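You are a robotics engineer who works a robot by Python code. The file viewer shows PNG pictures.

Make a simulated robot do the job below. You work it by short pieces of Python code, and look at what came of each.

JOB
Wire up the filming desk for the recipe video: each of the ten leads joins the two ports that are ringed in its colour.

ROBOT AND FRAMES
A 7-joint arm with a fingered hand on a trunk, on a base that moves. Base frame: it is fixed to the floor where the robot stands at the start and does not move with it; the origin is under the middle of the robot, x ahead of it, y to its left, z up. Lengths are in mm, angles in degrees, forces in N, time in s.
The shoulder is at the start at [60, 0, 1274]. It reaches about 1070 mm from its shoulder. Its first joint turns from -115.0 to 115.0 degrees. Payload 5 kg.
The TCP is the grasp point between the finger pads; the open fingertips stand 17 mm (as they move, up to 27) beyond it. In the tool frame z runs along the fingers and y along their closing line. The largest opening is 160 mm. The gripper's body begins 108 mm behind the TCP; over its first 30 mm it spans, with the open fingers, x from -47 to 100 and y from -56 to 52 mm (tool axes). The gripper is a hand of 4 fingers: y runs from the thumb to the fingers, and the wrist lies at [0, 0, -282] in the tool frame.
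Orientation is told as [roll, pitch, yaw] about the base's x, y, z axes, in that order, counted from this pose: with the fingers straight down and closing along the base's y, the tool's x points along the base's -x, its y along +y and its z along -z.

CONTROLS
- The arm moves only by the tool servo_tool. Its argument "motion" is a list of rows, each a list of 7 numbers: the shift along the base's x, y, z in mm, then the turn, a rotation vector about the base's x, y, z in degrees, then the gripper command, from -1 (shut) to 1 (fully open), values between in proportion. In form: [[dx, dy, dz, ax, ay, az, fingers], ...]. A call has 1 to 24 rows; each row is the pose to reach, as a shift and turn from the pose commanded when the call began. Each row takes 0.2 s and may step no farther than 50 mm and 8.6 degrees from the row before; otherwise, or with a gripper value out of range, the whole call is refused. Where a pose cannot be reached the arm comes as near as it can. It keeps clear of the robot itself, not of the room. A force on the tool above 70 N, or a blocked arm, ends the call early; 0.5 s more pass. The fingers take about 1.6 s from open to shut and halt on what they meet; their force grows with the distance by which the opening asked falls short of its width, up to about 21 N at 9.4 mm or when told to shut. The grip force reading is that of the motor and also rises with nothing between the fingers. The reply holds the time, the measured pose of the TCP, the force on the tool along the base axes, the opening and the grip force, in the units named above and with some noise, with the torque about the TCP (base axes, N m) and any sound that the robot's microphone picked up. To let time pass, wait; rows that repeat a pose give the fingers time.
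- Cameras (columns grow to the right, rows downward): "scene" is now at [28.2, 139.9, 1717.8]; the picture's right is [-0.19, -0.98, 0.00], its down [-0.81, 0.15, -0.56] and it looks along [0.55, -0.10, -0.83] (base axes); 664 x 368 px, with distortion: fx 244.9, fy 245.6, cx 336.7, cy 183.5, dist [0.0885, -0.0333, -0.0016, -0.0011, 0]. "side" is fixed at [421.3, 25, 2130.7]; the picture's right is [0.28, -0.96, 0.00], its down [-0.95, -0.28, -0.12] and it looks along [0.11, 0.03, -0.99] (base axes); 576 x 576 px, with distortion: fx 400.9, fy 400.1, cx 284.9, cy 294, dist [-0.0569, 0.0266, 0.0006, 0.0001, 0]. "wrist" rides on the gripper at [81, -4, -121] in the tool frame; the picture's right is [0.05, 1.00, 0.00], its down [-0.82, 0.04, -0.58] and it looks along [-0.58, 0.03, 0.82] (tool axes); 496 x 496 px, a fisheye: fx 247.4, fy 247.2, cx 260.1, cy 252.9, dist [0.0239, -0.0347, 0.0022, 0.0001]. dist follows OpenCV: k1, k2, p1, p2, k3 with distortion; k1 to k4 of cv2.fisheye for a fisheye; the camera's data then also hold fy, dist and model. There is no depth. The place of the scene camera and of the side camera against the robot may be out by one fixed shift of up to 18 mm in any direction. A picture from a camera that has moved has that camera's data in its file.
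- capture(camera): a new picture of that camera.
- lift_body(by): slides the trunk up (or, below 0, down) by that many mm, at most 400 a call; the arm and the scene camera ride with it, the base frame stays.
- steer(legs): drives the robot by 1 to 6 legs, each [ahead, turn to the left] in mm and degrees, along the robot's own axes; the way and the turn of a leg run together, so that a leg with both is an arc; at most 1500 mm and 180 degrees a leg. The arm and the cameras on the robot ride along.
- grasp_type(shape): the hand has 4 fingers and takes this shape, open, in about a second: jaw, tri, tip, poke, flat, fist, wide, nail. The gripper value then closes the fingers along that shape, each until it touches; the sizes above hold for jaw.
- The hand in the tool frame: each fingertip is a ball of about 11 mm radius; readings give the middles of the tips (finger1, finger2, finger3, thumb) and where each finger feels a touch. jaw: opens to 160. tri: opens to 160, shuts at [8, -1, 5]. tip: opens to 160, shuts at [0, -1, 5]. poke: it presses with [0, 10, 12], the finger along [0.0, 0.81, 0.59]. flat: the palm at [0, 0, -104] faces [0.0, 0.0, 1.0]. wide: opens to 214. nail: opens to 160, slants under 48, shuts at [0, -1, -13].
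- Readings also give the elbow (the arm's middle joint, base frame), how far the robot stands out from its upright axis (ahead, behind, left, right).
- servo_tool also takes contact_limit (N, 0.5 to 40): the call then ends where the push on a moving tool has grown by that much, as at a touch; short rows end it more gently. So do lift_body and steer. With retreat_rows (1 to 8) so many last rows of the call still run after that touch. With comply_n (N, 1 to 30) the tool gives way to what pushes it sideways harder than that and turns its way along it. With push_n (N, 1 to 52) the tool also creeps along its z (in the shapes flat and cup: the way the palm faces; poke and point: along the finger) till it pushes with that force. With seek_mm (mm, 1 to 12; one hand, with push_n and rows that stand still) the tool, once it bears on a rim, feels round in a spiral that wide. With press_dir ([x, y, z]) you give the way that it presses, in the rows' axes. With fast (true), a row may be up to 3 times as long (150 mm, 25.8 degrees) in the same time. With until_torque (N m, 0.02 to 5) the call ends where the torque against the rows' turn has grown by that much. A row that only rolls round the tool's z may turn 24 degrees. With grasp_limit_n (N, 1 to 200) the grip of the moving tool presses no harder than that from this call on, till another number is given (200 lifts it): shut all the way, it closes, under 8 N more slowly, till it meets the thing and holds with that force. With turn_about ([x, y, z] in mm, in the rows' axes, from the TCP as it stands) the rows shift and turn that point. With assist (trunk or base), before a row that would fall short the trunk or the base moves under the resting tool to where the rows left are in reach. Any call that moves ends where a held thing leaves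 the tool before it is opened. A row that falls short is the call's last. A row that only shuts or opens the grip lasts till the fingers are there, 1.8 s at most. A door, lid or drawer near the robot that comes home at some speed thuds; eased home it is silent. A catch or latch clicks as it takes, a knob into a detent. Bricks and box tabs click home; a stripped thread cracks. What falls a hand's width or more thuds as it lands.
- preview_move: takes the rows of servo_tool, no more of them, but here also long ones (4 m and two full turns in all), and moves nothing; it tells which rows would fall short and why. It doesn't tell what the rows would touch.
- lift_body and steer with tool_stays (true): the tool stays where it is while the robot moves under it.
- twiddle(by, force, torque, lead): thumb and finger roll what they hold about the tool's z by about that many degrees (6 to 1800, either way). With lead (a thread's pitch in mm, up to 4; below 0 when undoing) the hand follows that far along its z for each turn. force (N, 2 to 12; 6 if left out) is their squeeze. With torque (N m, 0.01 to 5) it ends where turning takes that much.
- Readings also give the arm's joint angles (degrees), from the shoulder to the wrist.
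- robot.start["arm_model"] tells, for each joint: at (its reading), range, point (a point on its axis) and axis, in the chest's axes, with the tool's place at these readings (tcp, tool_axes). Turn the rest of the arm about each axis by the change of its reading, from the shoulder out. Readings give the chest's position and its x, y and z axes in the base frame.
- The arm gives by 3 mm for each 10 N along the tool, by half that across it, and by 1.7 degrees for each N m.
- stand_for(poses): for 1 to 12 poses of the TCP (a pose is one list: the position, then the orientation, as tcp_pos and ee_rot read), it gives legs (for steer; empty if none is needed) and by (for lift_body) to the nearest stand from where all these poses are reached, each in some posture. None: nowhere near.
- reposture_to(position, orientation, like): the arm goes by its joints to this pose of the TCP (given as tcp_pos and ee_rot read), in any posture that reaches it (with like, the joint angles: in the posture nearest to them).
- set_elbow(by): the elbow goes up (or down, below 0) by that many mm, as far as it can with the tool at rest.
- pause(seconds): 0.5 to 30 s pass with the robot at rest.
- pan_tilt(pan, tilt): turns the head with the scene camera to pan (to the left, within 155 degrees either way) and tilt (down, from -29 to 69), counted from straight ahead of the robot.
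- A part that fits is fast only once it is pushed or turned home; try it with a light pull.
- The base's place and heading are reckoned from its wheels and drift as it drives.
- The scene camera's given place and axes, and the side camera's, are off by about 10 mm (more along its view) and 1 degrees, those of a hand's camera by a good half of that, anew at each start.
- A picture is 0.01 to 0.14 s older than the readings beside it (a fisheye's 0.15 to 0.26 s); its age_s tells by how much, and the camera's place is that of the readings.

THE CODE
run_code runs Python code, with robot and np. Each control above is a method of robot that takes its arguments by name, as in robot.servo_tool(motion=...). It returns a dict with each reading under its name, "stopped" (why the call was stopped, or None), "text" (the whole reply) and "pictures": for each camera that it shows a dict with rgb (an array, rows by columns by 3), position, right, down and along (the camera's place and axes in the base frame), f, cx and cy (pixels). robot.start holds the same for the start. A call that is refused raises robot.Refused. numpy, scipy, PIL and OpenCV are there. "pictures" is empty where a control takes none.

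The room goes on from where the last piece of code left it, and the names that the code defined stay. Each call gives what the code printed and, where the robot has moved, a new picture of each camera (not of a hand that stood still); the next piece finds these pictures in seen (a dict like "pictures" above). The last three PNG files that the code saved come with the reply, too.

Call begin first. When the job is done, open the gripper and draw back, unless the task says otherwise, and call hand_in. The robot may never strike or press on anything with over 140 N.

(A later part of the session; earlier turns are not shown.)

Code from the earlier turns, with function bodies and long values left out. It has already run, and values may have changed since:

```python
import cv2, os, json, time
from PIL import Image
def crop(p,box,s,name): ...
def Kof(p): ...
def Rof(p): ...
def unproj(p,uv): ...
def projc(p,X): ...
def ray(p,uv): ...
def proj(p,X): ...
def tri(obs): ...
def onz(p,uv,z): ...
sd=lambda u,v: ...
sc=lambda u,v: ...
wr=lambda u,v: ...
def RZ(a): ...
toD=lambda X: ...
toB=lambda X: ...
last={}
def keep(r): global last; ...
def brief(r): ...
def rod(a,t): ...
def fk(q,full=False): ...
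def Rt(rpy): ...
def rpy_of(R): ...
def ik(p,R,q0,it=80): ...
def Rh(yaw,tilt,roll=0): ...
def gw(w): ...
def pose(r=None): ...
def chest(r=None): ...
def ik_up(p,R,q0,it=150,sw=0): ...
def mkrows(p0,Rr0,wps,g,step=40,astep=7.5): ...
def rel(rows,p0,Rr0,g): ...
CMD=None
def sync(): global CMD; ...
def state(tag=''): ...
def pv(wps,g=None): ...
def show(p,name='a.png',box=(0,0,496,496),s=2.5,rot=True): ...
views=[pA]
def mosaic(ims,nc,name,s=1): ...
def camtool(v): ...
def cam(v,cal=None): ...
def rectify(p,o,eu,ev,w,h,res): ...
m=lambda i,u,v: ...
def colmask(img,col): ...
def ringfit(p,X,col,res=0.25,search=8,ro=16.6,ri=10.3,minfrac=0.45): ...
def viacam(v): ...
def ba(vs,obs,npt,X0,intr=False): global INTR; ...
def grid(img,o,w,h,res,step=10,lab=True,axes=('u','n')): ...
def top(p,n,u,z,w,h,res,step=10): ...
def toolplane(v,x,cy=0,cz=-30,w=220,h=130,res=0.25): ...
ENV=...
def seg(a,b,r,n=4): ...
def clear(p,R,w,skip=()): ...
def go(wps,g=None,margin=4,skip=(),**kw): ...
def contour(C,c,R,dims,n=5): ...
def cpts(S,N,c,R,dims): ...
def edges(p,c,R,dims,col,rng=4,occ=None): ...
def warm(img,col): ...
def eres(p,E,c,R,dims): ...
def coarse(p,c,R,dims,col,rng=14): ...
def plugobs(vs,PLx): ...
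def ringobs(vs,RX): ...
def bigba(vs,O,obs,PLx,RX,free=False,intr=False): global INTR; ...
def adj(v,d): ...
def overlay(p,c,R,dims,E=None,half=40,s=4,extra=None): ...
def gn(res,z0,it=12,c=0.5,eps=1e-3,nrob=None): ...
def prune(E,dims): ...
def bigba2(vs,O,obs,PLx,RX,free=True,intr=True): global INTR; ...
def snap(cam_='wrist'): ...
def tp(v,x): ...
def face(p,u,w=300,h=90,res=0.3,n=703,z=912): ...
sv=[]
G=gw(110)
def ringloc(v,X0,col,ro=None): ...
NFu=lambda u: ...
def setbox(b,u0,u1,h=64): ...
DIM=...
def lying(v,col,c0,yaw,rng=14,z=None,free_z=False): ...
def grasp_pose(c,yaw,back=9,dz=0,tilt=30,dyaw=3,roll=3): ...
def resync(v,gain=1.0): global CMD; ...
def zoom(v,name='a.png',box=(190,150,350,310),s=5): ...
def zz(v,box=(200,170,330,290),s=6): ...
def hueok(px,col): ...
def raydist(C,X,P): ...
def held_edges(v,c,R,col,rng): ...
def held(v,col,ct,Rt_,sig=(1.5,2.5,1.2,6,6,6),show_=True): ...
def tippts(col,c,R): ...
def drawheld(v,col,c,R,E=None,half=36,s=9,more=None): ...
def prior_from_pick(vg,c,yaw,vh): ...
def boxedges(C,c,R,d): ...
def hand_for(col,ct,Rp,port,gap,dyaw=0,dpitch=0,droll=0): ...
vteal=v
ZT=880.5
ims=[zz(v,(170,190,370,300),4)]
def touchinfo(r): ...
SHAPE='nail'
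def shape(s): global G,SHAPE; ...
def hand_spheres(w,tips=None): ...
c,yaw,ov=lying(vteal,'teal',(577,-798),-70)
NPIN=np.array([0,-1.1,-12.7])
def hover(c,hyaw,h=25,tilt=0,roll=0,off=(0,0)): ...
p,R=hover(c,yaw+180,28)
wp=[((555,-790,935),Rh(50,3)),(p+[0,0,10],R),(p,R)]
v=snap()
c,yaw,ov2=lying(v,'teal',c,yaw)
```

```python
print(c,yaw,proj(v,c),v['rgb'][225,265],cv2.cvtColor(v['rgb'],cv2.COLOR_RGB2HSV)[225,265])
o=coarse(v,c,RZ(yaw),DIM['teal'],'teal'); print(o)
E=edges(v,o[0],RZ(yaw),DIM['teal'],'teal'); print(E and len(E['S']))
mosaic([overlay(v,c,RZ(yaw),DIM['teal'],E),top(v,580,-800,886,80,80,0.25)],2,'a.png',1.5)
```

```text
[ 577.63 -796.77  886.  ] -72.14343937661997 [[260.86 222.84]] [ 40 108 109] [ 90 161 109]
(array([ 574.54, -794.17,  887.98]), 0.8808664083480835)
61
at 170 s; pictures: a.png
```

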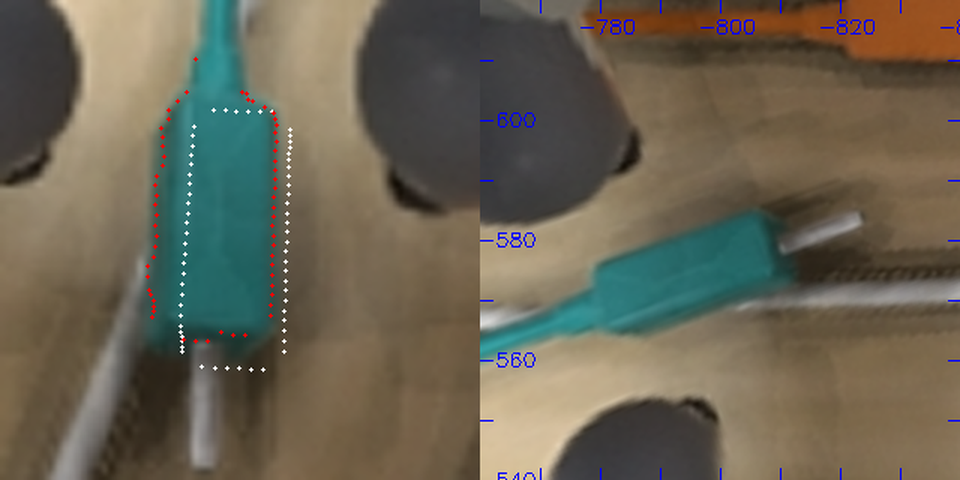

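```python
def lying(v,col,c0,yaw,rng=14,z=None,quiet=False):
    d=DIM[col]; zc=ZT+d[2]/2 if z is None else z; c=np.array([c0[0],c0[1],zc])
    o=coarse(v,c,RZ(yaw),d,col,rng)
    c=onz(v,proj(v,o[0]),zc)[0]; x=np.array([c[0],c[1],yaw]); x0=x.copy()
    for k in range(4):
        E=edges(v,np.r_[x[:2],zc],RZ(x[2]),d,col)
        if E is None: break
        E=prune(E,d)
        x=gn(lambda z_:np.r_[eres(v,E,np.r_[z_[:2],zc],RZ(z_[2]),d),(z_-x0)/[1.5,1.5,10]],x,nrob=len(E['S'])).x
    c=np.r_[x[:2],zc]; e=eres(v,E,c,RZ(x[2]),d) if E else [9]
    if not quiet: print(col,'lying at',c.round(1),'yaw',round(x[2],1),'cover',round(o[1],2),'n',len(e),'med',round(np.median(np.abs(e)),2))
    return c,x[2],overlay(v,c,RZ(x[2]),d,E)
def grip(w,hold=1,**kw):
    global G
    G=gw(w); r=keep(robot.servo_tool(motion=[[0,0,0,0,0,0,G]]*(1+hold),**kw)); return r
def rep(tag=''):
    state(tag); print('   tips',last['fingertips']); touchinfo(last)
c,yaw,ov2=lying(v,'teal',c,yaw,z=888)
p,R=hover(c,yaw+180,8); go([(p,R)],g=gw(24),margin=0)
p,R=hover(c,yaw+180,-4); r=go([(p,R)],step=1.5,margin=None,contact_limit=3,quiet=True); rep('down')
v0=snap()
r=grip(1,grasp_limit_n=5,push_n=3); rep('shut'); sync()
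v1=snap()
go([(CMD[0]+[0,0,16],CMD[1])],step=4,margin=None); rep('up'); v2=snap()
mosaic([zz(x,(200,200,330,300),4) for x in (v0,v1,v2)],3,'a.png')
```

```text
teal lying at [ 574.8 -793.8  888. ] yaw -72.4 cover 0.88 n 40 med 0.49
down p [ 575.4 -793.4  878.4] rpy [  0.3  -0.2 107.7] F [-0.6 -0.3  1.1] w 24.9 f 0.1 q [  30   53  -46   67 -117  -89  -65]
   tips [[30.3, 121.9, -12.4], [-0.3, 22.1, -12.1], [-30.7, 123.9, -15.6], [0.6, -23.9, -13.8]]
   th at [-0.2, -24.5, -1.8] rel [-0.8 -0.6 12. ] world [ 598.7 -785.7  880.1]
shut p [ 575. -794.  878.] rpy [  0.4  -0.1 107.7] F [-0.1  0.6  3.2] w 9.4 f 5.6 q [  30   53  -47   67 -117  -89  -65]
   tips [[29.5, 107.7, -1.6], [-0.5, 14.0, -11.9], [-29.7, 103.9, 0.8], [0.1, -17.8, -15.4]]
   f2 at [0.1, 7.2, -7.8] rel [ 0.6 -6.8  4.1] world [ 568.3 -796.3  885.8]
   th at [0.3, -6.9, -16.3] rel [ 0.2 10.9 -0.9] world [ 581.8 -792.2  894.3]
up p [ 573.5 -793.5  891.3] rpy [  0.4  -0.2 107.7] F [ 0.2  0.4 -0.4] w 9.1 f 4.9 q [  30   52  -47   66 -117  -90  -64]
   tips [[29.9, 106.2, 0.1], [-0.5, 14.0, -11.9], [-30.3, 101.2, 1.2], [0.1, -17.8, -15.4]]
   f2 at [-0.3, 4.6, -10.4] rel [ 0.2 -9.4  1.5] world [ 569.1 -794.6  901.7]
   th at [0.4, -7.6, -14.4] rel [ 0.3 10.2  1. ] world [ 581.  -791.5  905.6]
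at 177 s; pictures: scene, wrist, side, a.png
```

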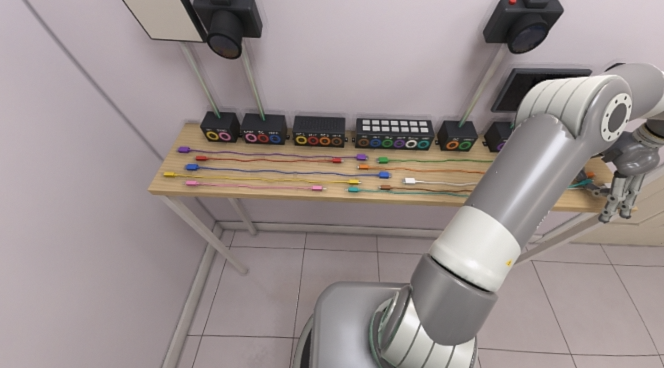

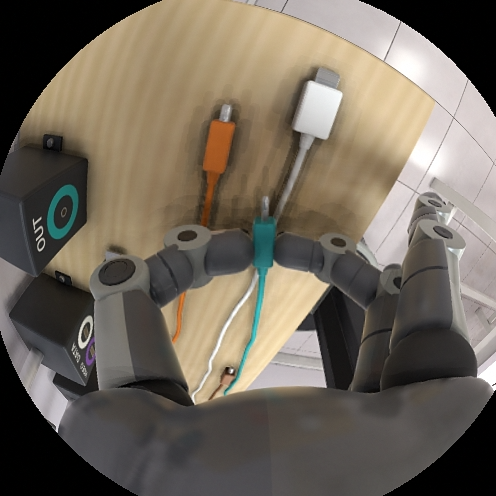

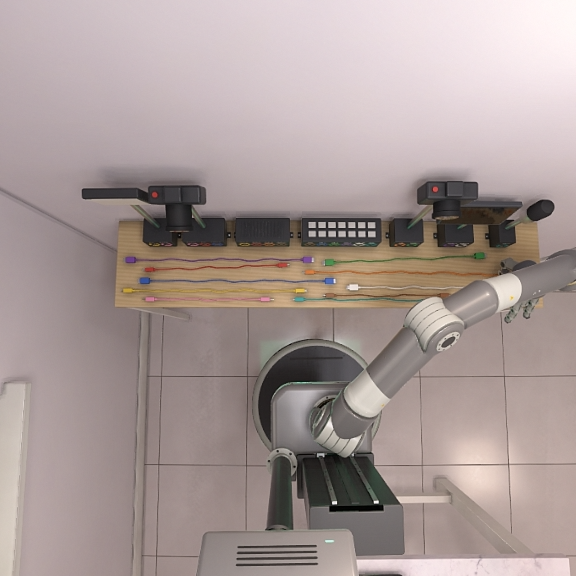

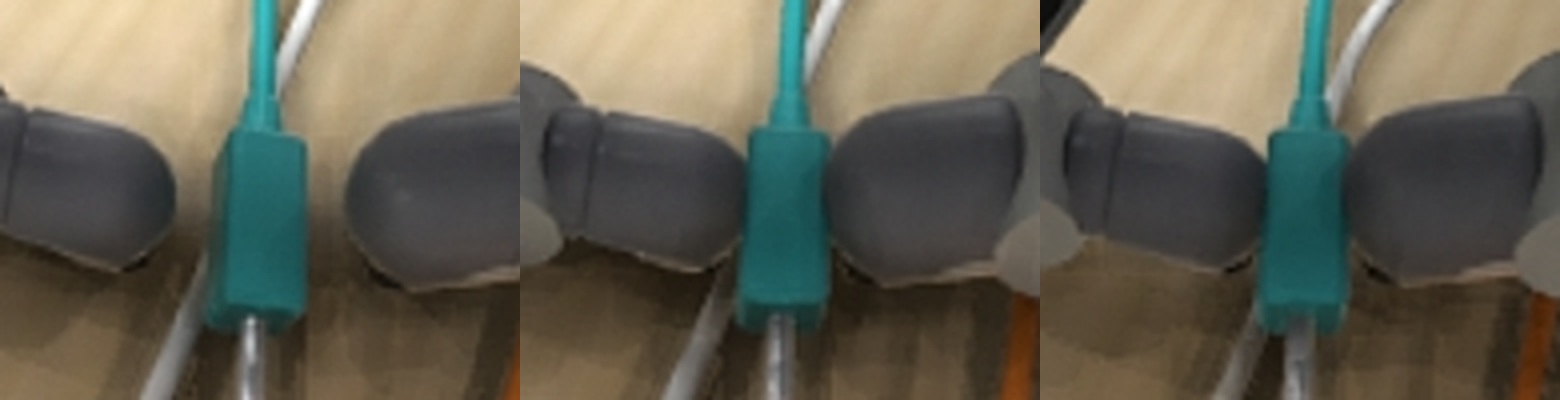

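```python
resync(v2)
def plugpose(ct,Rp,v=None):
    p,R=(CMD if v is None else (v['tcp'],v['R'])); return p+R@ct,R@Rp
R=Rh(180-25,0); m=np.array([548,-790,ZT+11.1+20])
wp=[(CMD[0]+[0,0,12],CMD[1]),(m-R@NPIN,R)]; print(pv(wp))
r=go(wp,step=15,astep=5,margin=0); rep('turned'); v=snap()
mosaic([top(v,560,-750,886,260,160,0.3)],1,'a.png')
```

```text
(8, 'every row is in reach')
turned p [ 548.1 -791.2  899.7] rpy [ -0.1   0.  154.3] F [ 0.4 -0.4 -0.2] w 9.0 f 5.1 q [  32   48  -43   71 -123  -87 -113]
   tips [[29.9, 106.2, 0.1], [-0.5, 14.0, -11.9], [-30.3, 101.2, 1.2], [0.1, -17.8, -15.4]]
   f2 at [0.3, 4.6, -12.6] rel [ 0.8 -9.4 -0.7] world [ 546.3 -795.5  912.3]
   th at [0.1, -6.6, -15.3] rel [ 0.  11.2  0.1] world [ 551.  -785.3  915. ]
at 180 s; pictures: scene, wrist, side, a.png
```

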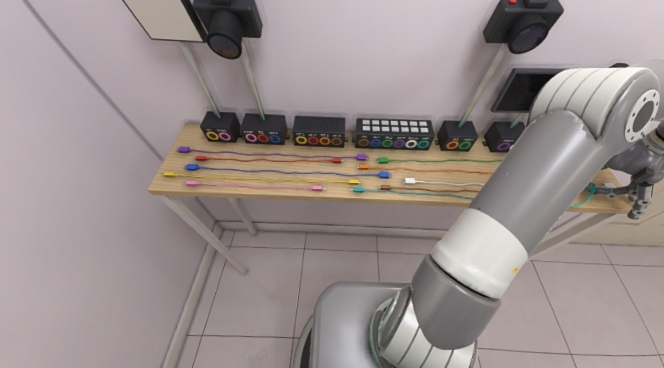

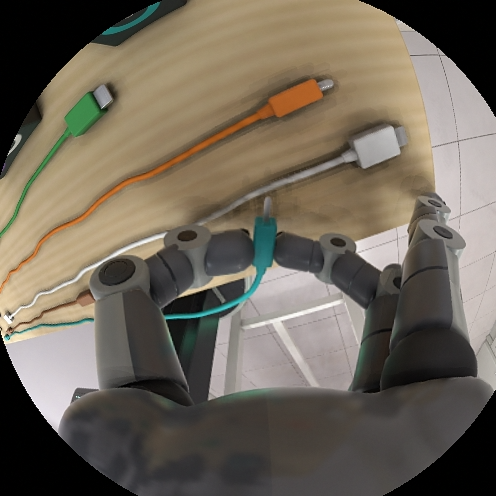

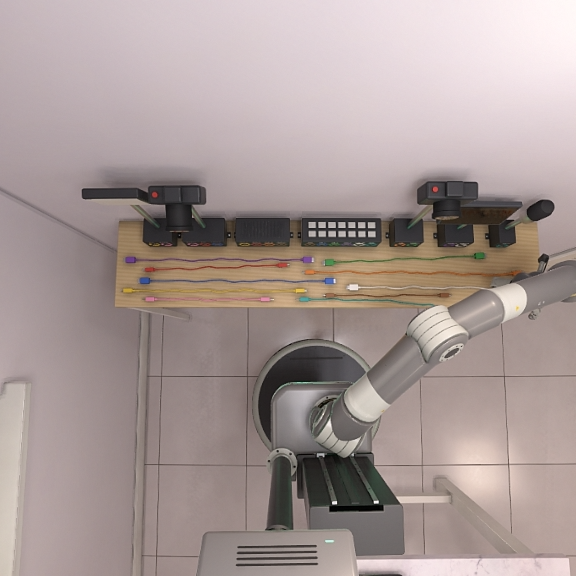

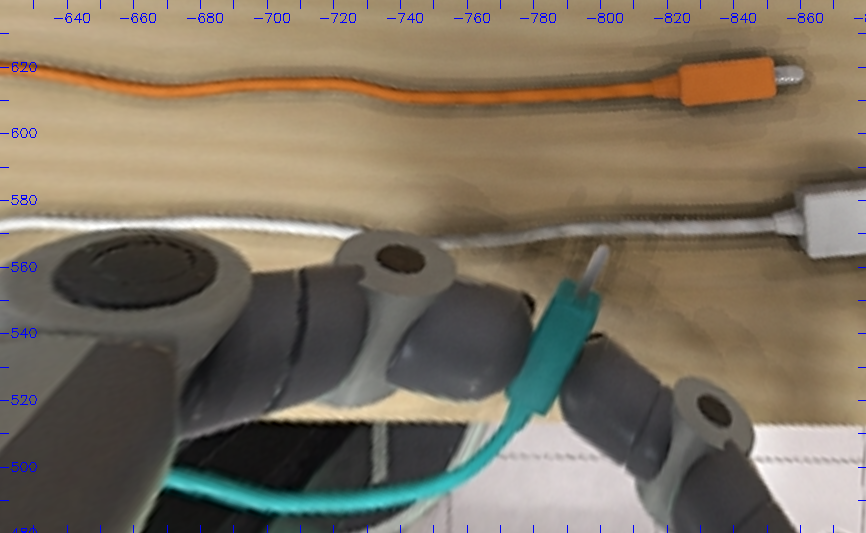

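```python
resync(v,0.5)
R=Rh(180-40,0); m=np.array([585,-775,ZT+11.1+22])
print(clear(m-R@NPIN,R,9))
r=go([(m-R@NPIN,R)],step=15,astep=5,margin=0); rep('in')
for w in (5,):
    grip(w,hold=3,grasp_limit_n=200); keep(robot.pause(seconds=1.5)); rep(f'w{w}')
v=snap()
mosaic([top(v,580,-750,886,260,160,0.3)],1,'a.png')
```

```text
(10.3, 'f1', 'table')
in p [ 584.2 -776.1  903.2] rpy [  0.    0.1 139.9] F [ 0.3 -0.6 -0.4] w 8.8 f 4.9 q [  29   49  -44   68 -121  -89  -94]
   tips [[29.9, 106.2, 0.1], [-0.5, 14.0, -11.9], [-30.3, 101.2, 1.2], [0.1, -17.8, -15.4]]
   f2 at [-0.1, 5.3, -11.2] rel [ 0.4 -8.7  0.7] world [ 580.7 -780.1  914.4]
   th at [0.0, -6.6, -14.8] rel [-0.1 11.2  0.6] world [ 588.4 -771.1  918. ]
w5 p [ 584.3 -776.3  902.9] rpy [ -0.1   0.1 140. ] F [-0.1  0.  -0.2] w 7.2 f 5.3 q [  29   49  -44   68 -121  -89  -94]
   tips [[29.4, 108.0, -1.9], [-0.5, 14.0, -11.9], [-30.2, 97.4, 3.3], [0.1, -16.5, -14.4]]
   f2 at [-0.2, 5.2, -11.3] rel [ 0.3 -8.8  0.6] world [ 580.8 -780.1  914.2]
   th at [-0.1, -7.2, -14.1] rel [-0.2  9.3  0.3] world [ 588.9 -770.7  917. ]
at 185 s; pictures: scene, wrist, side, a.png
```

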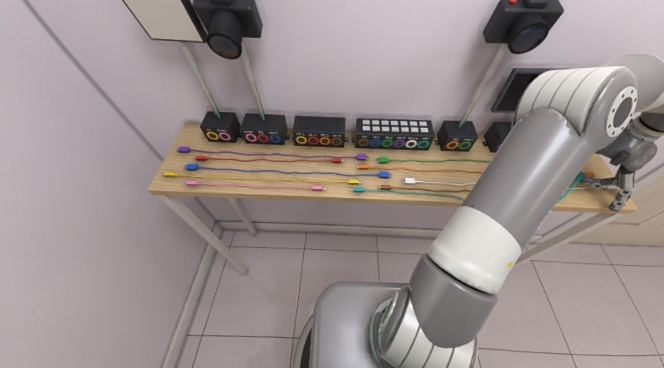

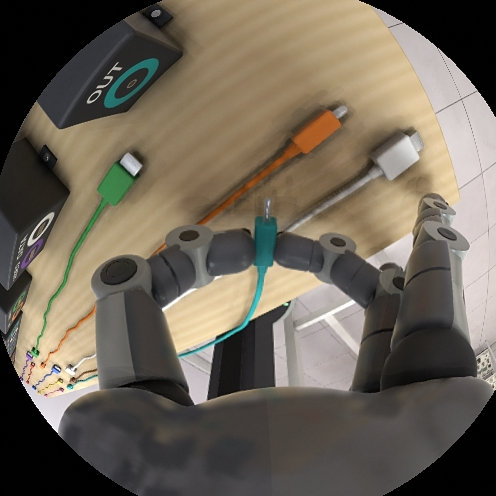

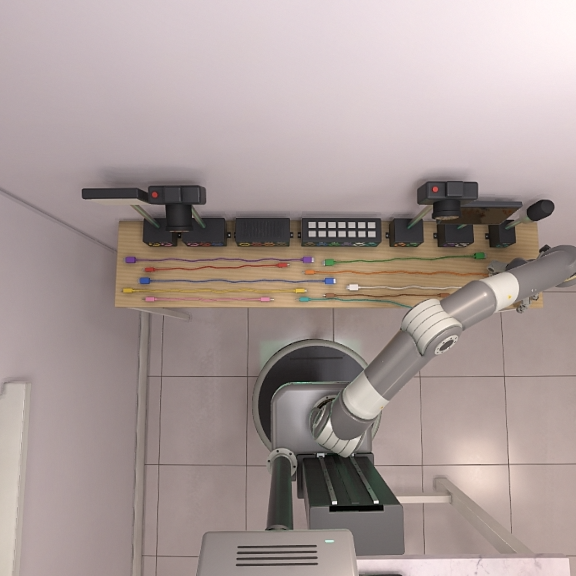

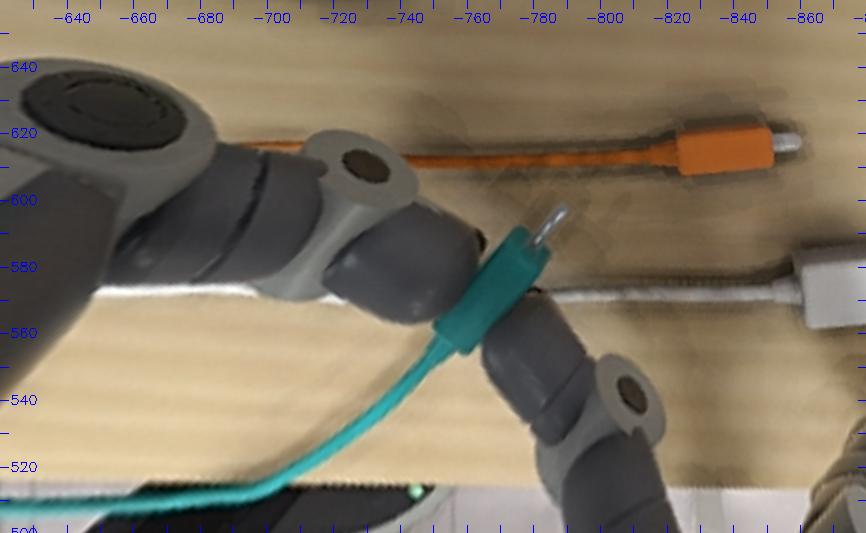

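```python
resync(v,0.5)
R=Rh(180-32,0,10); m=np.array([597,-762,ZT+11.1+14])
r=go([(m-R@NPIN,R)],step=10,astep=4,margin=0); rep('over')
r=go([(m-R@NPIN+[0,0,-16],R)],step=1.5,margin=None,contact_limit=2,quiet=True); rep('down')
grip(22,hold=1); rep('open')
go([(CMD[0]+[0,0,30],CMD[1])],step=10,margin=None); v=snap(); resync(v)
c,yaw,ov=lying(v,'teal',(597,-762),-32,rng=20)
mosaic([top(v,580,-750,886,260,160,0.3)],1,'a.png')
```

```text
over p [ 595.4 -764.9  894.6] rpy [  9.8   0.1 148. ] F [-0.3  0.8 -0.8] w 7.2 f 5.4 q [  20   49  -49   74 -129  -79 -101]
   tips [[29.4, 108.0, -1.9], [-0.5, 14.0, -11.9], [-30.2, 97.4, 3.3], [0.1, -16.5, -14.4]]
   f2 at [0.4, 4.5, -12.8] rel [ 0.9 -9.5 -0.9] world [ 594.6 -767.   908. ]
   th at [0.2, -7.2, -13.7] rel [0.1 9.3 0.7] world [ 600.6 -757.   906.9]
down p [ 595.2 -763.3  883.8] rpy [  9.8   0.1 147.9] F [ 0.1 -0.   1.6] w 7.3 f 4.9 q [  20   50  -49   74 -129  -78 -102]
   tips [[29.7, 104.9, -0.1], [0.4, 13.4, -11.1], [-30.5, 100.5, 1.6], [0.1, -16.5, -14.4]]
   f1 at [29.6, 103.8, 9.9] rel [-0.1 -1.1 10. ] world [ 565.1 -867.1  891.8]
   f2 at [-0.7, 4.5, -12.2] rel [-1.1 -8.9 -1.1] world [ 593.3 -764.9  896.6]
   th at [-0.3, -6.6, -14.0] rel [-0.4  9.9  0.4] world [ 599.6 -755.6  896.5]
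open p [ 595.4 -764.4  885.3] rpy [  9.7   0.2 147.8] F [-0.2 -0.8  1.6] w 23.1 f 0.1 q [  20   50  -49   74 -129  -78 -102]
   tips [[30.0, 125.1, -15.8], [-0.1, 22.1, -11.7], [-29.4, 124.6, -15.5], [0.2, -25.1, -15.2]]
teal lying at [ 592.7 -765.2  886. ] yaw -33.3 cover 0.77 n 38 med 0.5
at 191 s; pictures: scene, wrist, side, a.png
```

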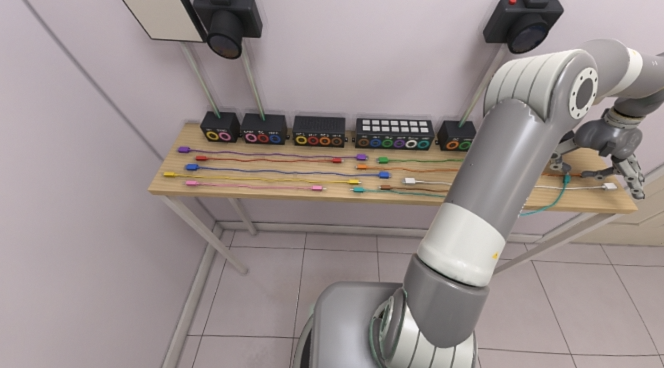

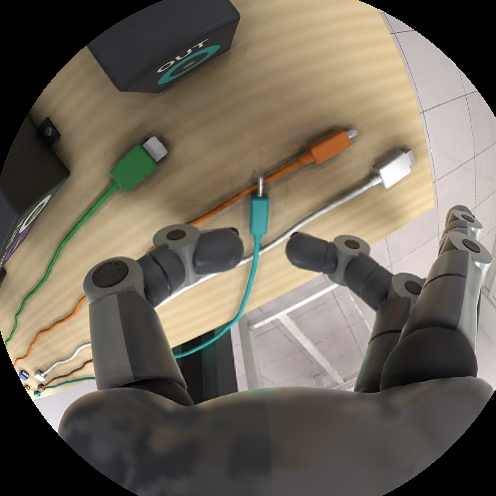

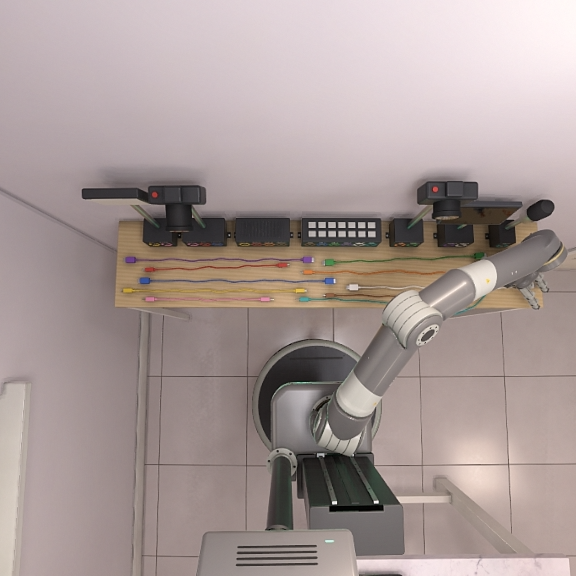

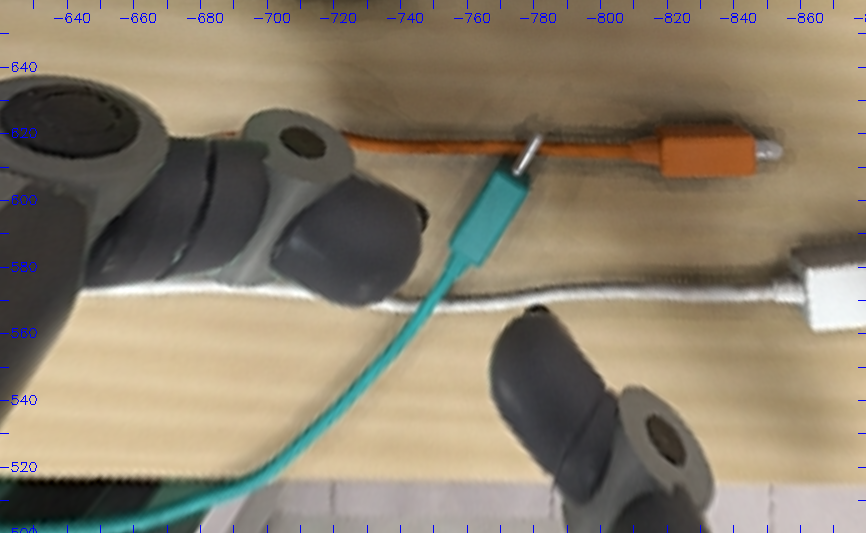

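```python
def nail_pose(c,yaw,psi,tilt,roll,back,h):
    R=Rh(yaw+psi,tilt,roll); m=np.array([*(c[:2]-RZ(yaw)[:2,0]*back),ZT+11.1+h]); return m-R@NPIN,R
p,R=nail_pose(c,yaw,20,12,2,6,25)
wp=[((570,-765,930),Rh(110,0,3)),((570,-765,930),Rh(40,5)),(p+[0,0,10],R),(p,R)]; print(pv(wp))
go(wp,g=gw(26)); v=snap(); resync(v); state()
c,yaw,ov=lying(v,'teal',c,yaw)
mosaic([ov,top(v,590,-765,886,80,80,0.25)],2,'a.png',1.5)
```

```text
(24, 'every row is in reach')
 p [ 590.7 -762.1  904.7] rpy [  2.5 -12.  -13.5] F [ 0.1 -0.1  0.2] w 25.0 f 0.0 q [  22   49  -58   80 -101  -84   42]
teal lying at [ 596.5 -766.2  886. ] yaw -30.9 cover 0.75 n 45 med 0.36
at 198 s; pictures: scene, wrist, side, a.png
```

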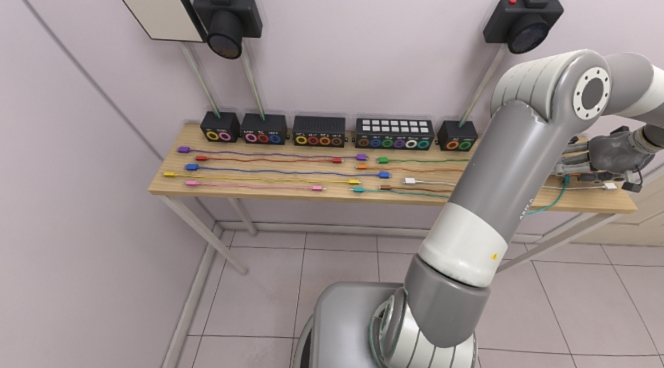

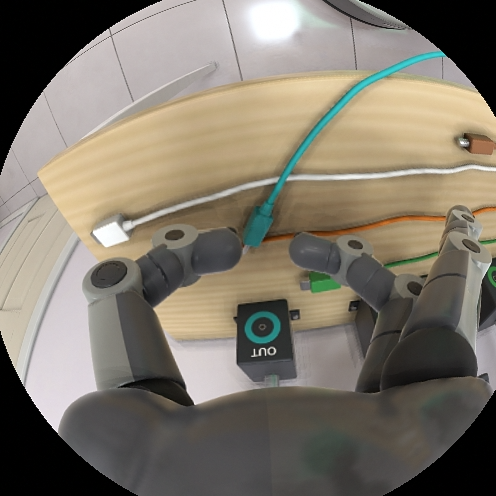

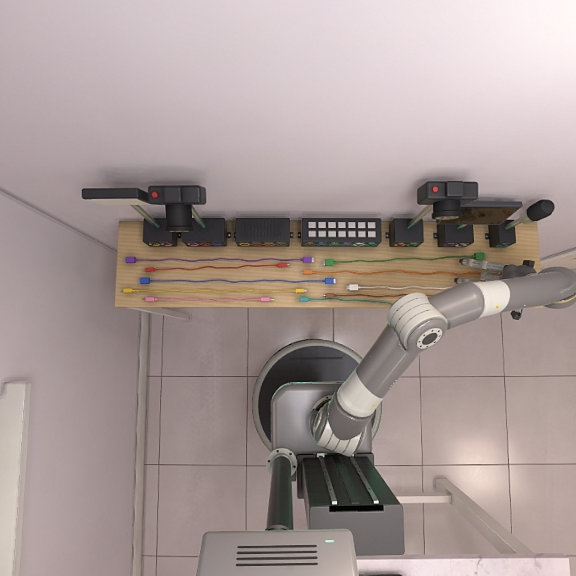

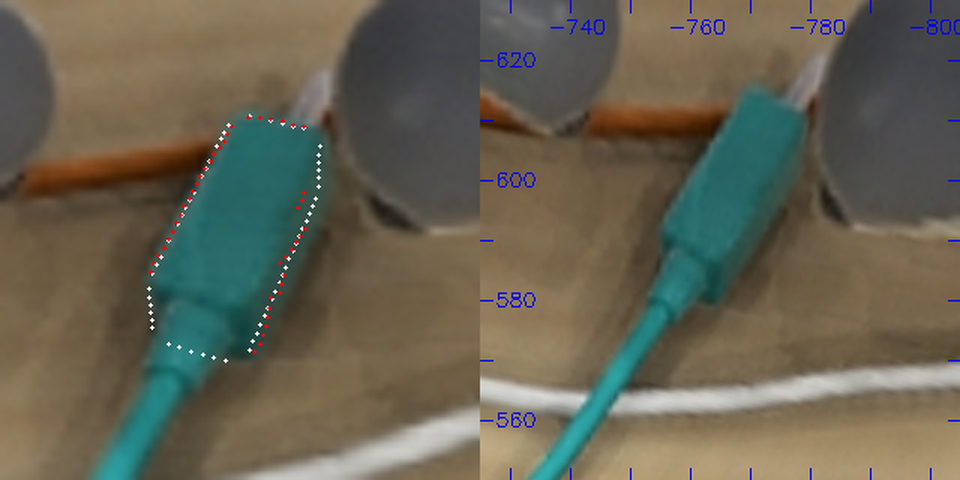

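```python
c=np.array([594.6,-765.7,887]); yaw=-32
p,R=nail_pose(c,yaw,20,12,2,6,8); go([(p,R)],g=gw(22),margin=0); v=snap(); print(v['tcp']-CMD[0]); resync(v,0.6)
p,R=nail_pose(c,yaw,20,12,2,6,-4); r=go([(p,R)],step=1.5,margin=None,contact_limit=3,quiet=True); rep('down')
v0=snap()
r=grip(0,grasp_limit_n=5,push_n=3); rep('shut'); sync()
v1=snap()
go([(CMD[0]+[0,0,24],CMD[1])],step=4,margin=None); rep('up'); v2=snap()
grip(0,hold=3,grasp_limit_n=200); v3=snap(); rep('firm')
mosaic([zz(x,(205,195,315,295),4) for x in (v0,v1,v2,v3)],4,'a.png')
```

```text
[0.32 0.75 0.  ]
down p [ 593.6 -761.8  879.5] rpy [  1.9 -12.1 -11.8] F [-0.9  0.4  1.3] w 23.0 f 0.2 q [  21   50  -57   82 -101  -82   39]
   tips [[30.4, 125.0, -15.3], [-0.3, 22.1, -11.5], [-30.2, 124.3, -14.2], [-0.3, -22.8, -13.7]]
   th at [8.1, -14.8, -2.0] rel [ 8.4  8.  11.7] world [ 582.6 -774.7  879.3]
shut p [ 592.9 -760.2  879.5] rpy [  2.3 -12.  -12. ] F [0.2 0.6 1.8] w 9.9 f 4.9 q [  22   50  -56   81 -101  -82   39]
   tips [[30.4, 118.9, -9.8], [-0.8, 13.8, -13.0], [-29.9, 108.4, -1.3], [-1.1, -17.7, -15.1]]
   f1 at [32.1, 118.4, -1.9] rel [ 1.7 -0.5  7.9] world [ 585.3 -637.8  879.3]
   f2 at [1.4, 4.6, -12.8] rel [ 2.2 -9.2  0.2] world [ 589.7 -755.4  891.9]
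   th at [-2.5, -7.3, -12.6] rel [-1.4 10.4  2.5] world [ 591.1 -767.8  892. ]
up p [ 593.6 -761.   902.4] rpy [  1.9 -12.  -12. ] F [ 0.1  0.9 -0.1] w 8.0 f 3.2 q [  21   49  -57   81 -102  -84   41]
   tips [[30.3, 108.9, -3.4], [0.1, 13.9, -12.1], [-30.4, 111.6, -4.3], [0.0, -18.7, -13.9]]
   f2 at [0.8, 4.6, -10.6] rel [ 0.7 -9.3  1.5] world [ 591.5 -756.2  912.7]
   th at [-0.2, -7.2, -12.2] rel [-0.2 11.5  1.7] world [ 589.8 -767.9  914.1]
firm p [ 593.5 -761.   902.3] rpy [  1.9 -12.  -12. ] F [-0.4 -0.1 -0.1] w 6.9 f 9.0 q [  21   49  -57   81 -102  -84   41]
   tips [[29.7, 94.3, 4.0], [-0.2, 12.9, -11.5], [-29.7, 99.6, 3.2], [0.2, -17.3, -13.8]]
   f2 at [0.4, 5.1, -11.9] rel [ 0.6 -7.8 -0.4] world [ 591.6 -755.8  914. ]
   th at [-1.6, -7.3, -12.4] rel [-1.8 10.   1.4] world [ 590.9 -768.4  914.5]
at 207 s; pictures: scene, wrist, side, a.png
```

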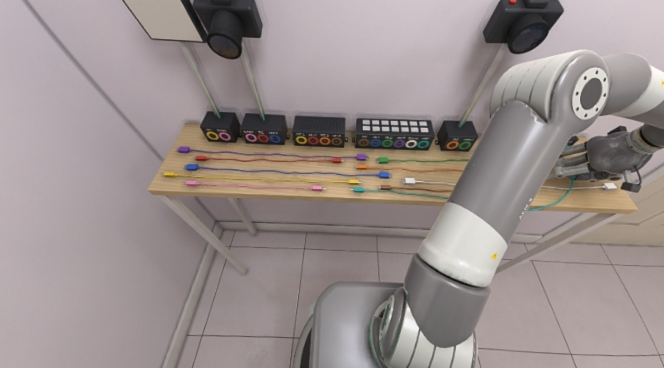

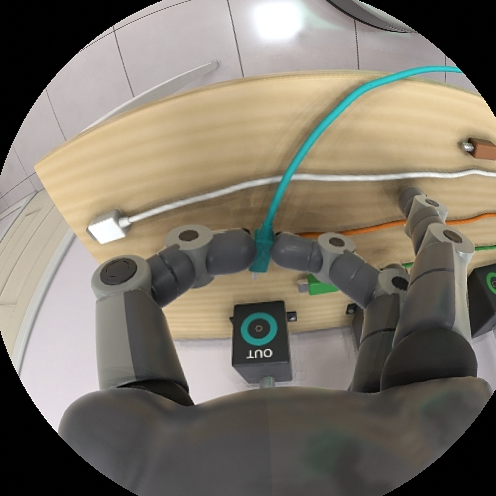

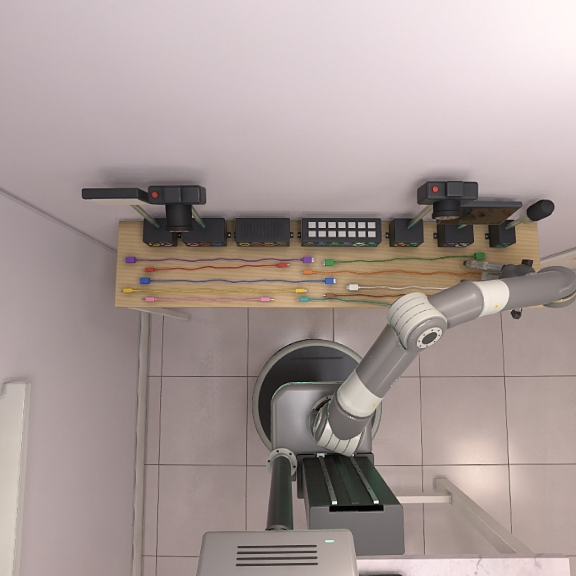

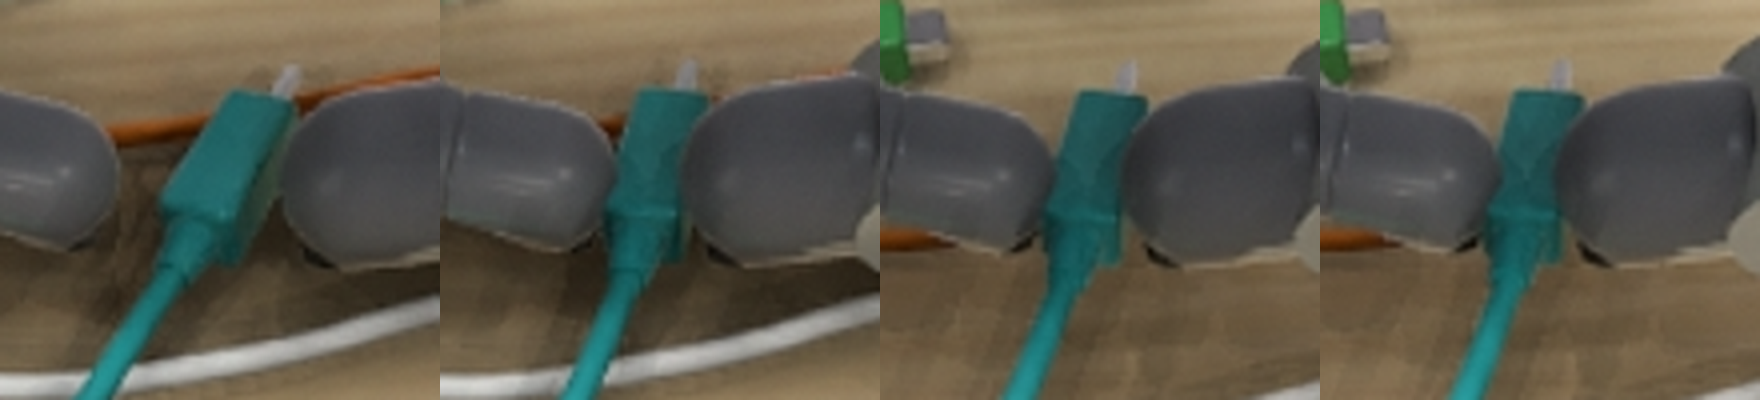

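```python
ct,Rp=prior_from_pick(v1,np.array([596,-763.5,887]),-20,v3)
ct,Rp,im=held(v3,'teal',ct,Rp)
def gridpx(rgb,box,s,step=20):
    im=cv2.resize(rgb[box[1]:box[3],box[0]:box[2]],None,fx=s,fy=s,interpolation=cv2.INTER_CUBIC)
    for x in range(int(np.ceil(box[0]/step))*step,box[2],step):
        X=int((x-box[0]+.5)*s); cv2.line(im,(X,0),(X,8),(255,0,0),1); cv2.putText(im,str(x),(X-14,20),0,0.4,(255,0,0),1)
    for y in range(int(np.ceil(box[1]/step))*step,box[3],step):
        Y=int((y-box[1]+.5)*s); cv2.line(im,(0,Y),(8,Y),(255,0,0),1); cv2.putText(im,str(y),(10,Y+4),0,0.4,(255,0,0),1)
    return im
# earlier wrist views that show the tall items
cands=[sv[2],sv[3],views[7],views[12]]
Image.fromarray(im).save('a.png')
sc_=snap('scene'); sd_=snap('side'); print(sc_['position'],sd_['position'])
print(os.listdir('pics')[-12:],len(os.listdir('pics')))
```

```text
teal held: d [0.7 0.7 0.  1.7 2.4 1.6] n 44 / 49 med 0.2 c [ 597.6 -763.3  908.2] rpy [  1.    2.2 -18.4] pinch in plug [-7.5 -0.7  5.1]
[ 143.53  -87.09 1471.6 ] [ 411.61  -93.23 2130.7 ]
['134_wrist.json', '330_wrist.json', '011_wrist.json', '043_scene.png', '000_side.png', '266_side.png', '244_wrist.png', '312_wrist.json', '159_wrist.json', '035_wrist.png', '070_wrist.png', '238_wrist.json'] 342
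at 207 s; pictures: a.png
```

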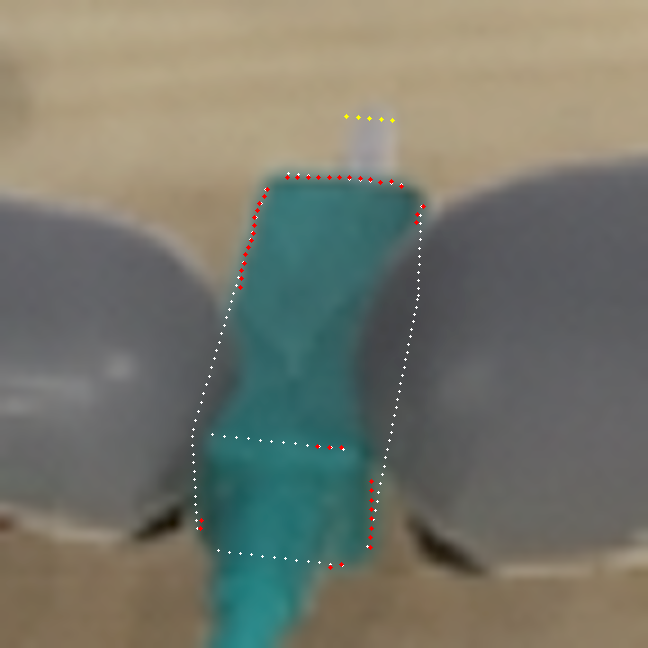

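```python
fs=sorted(f for f in os.listdir('pics') if 'scene' in f); print(fs[:60])
j=[f for f in fs if f.endswith('json')]; print(open('pics/'+j[8]).read())
```

```text
['000_scene.json', '000_scene.png', '001_scene.json', '001_scene.png', '003_scene.json', '003_scene.png', '005_scene.json', '005_scene.png', '007_scene.json', '007_scene.png', '023_scene.json', '023_scene.png', '024_scene.json', '024_scene.png', '027_scene.json', '027_scene.png', '031_scene.json', '031_scene.png', '033_scene.json', '033_scene.png', '035_scene.json', '035_scene.png', '037_scene.json', '037_scene.png', '043_scene.json', '043_scene.png', '051_scene.json', '051_scene.png', '091_scene.json', '091_scene.png', '105_scene.json', '105_scene.png', '126_scene.json', '126_scene.png', '168_scene.json', '168_scene.png', '172_scene.json', '172_scene.png', '197_scene.json', '197_scene.png', '203_scene.json', '203_scene.png', '211_scene.json', '211_scene.png', '221_scene.json', '221_scene.png', '225_scene.json', '225_scene.png', '228_scene.json', '228_scene.png', '234_scene.json', '234_scene.png', '239_scene.json', '239_scene.png', '266_scene.json', '266_scene.png', '270_scene.json', '270_scene.png', '277_scene.json', '277_scene.png']
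{"position": [338.0, -95.9, 1719.2], "right": [-0.6728, -0.7398, 0.0001], "down": [-0.6062, 0.5512, -0.5733], "along": [0.4241, -0.3858, -0.8193], "f": 244.9, "cx": 336.7, "cy": 183.5, "fy": 245.6, "dist": [0.0885, -0.0333, -0.0016, -0.0011, 0], "model": "radial", "age_s": 0.053}
at 207 s; pictures: none, as the robot has not moved
```

```python
def loadpic(nm):
    p=json.load(open(f'pics/{nm}.json')); p['rgb']=np.array(Image.open(f'pics/{nm}.png').convert('RGB')); p['dist']=np.array(p['dist'],float)
    for k in ('position','right','down','along'): p[k]=toD(p[k])
    return p
s168=loadpic('168_scene'); s000=loadpic('000_scene'); d000=loadpic('000_side'); s031=loadpic('031_scene'); s027=loadpic('027_scene')
for s in (s168,s031,s027): print(s['position'])
Image.fromarray(np.hstack([gridpx(s168['rgb'],(110,0,300,210),4),gridpx(s168['rgb'],(425,0,650,210),4)])).save('a.png')
Image.fromarray(np.hstack([gridpx(d000['rgb'],(75,175,235,255),5),gridpx(d000['rgb'],(385,175,560,255),5)])).save('b.png')
Image.fromarray(gridpx(s027['rgb'],(200,90,390,250),5)).save('c.png')
```

```text
[ 143.43  -86.74 1470.9 ]
[ 297.96 -186.18 1719.2 ]
[  73.43  141.66 1719.2 ]
at 207 s; pictures: a.png, b.png, c.png
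```

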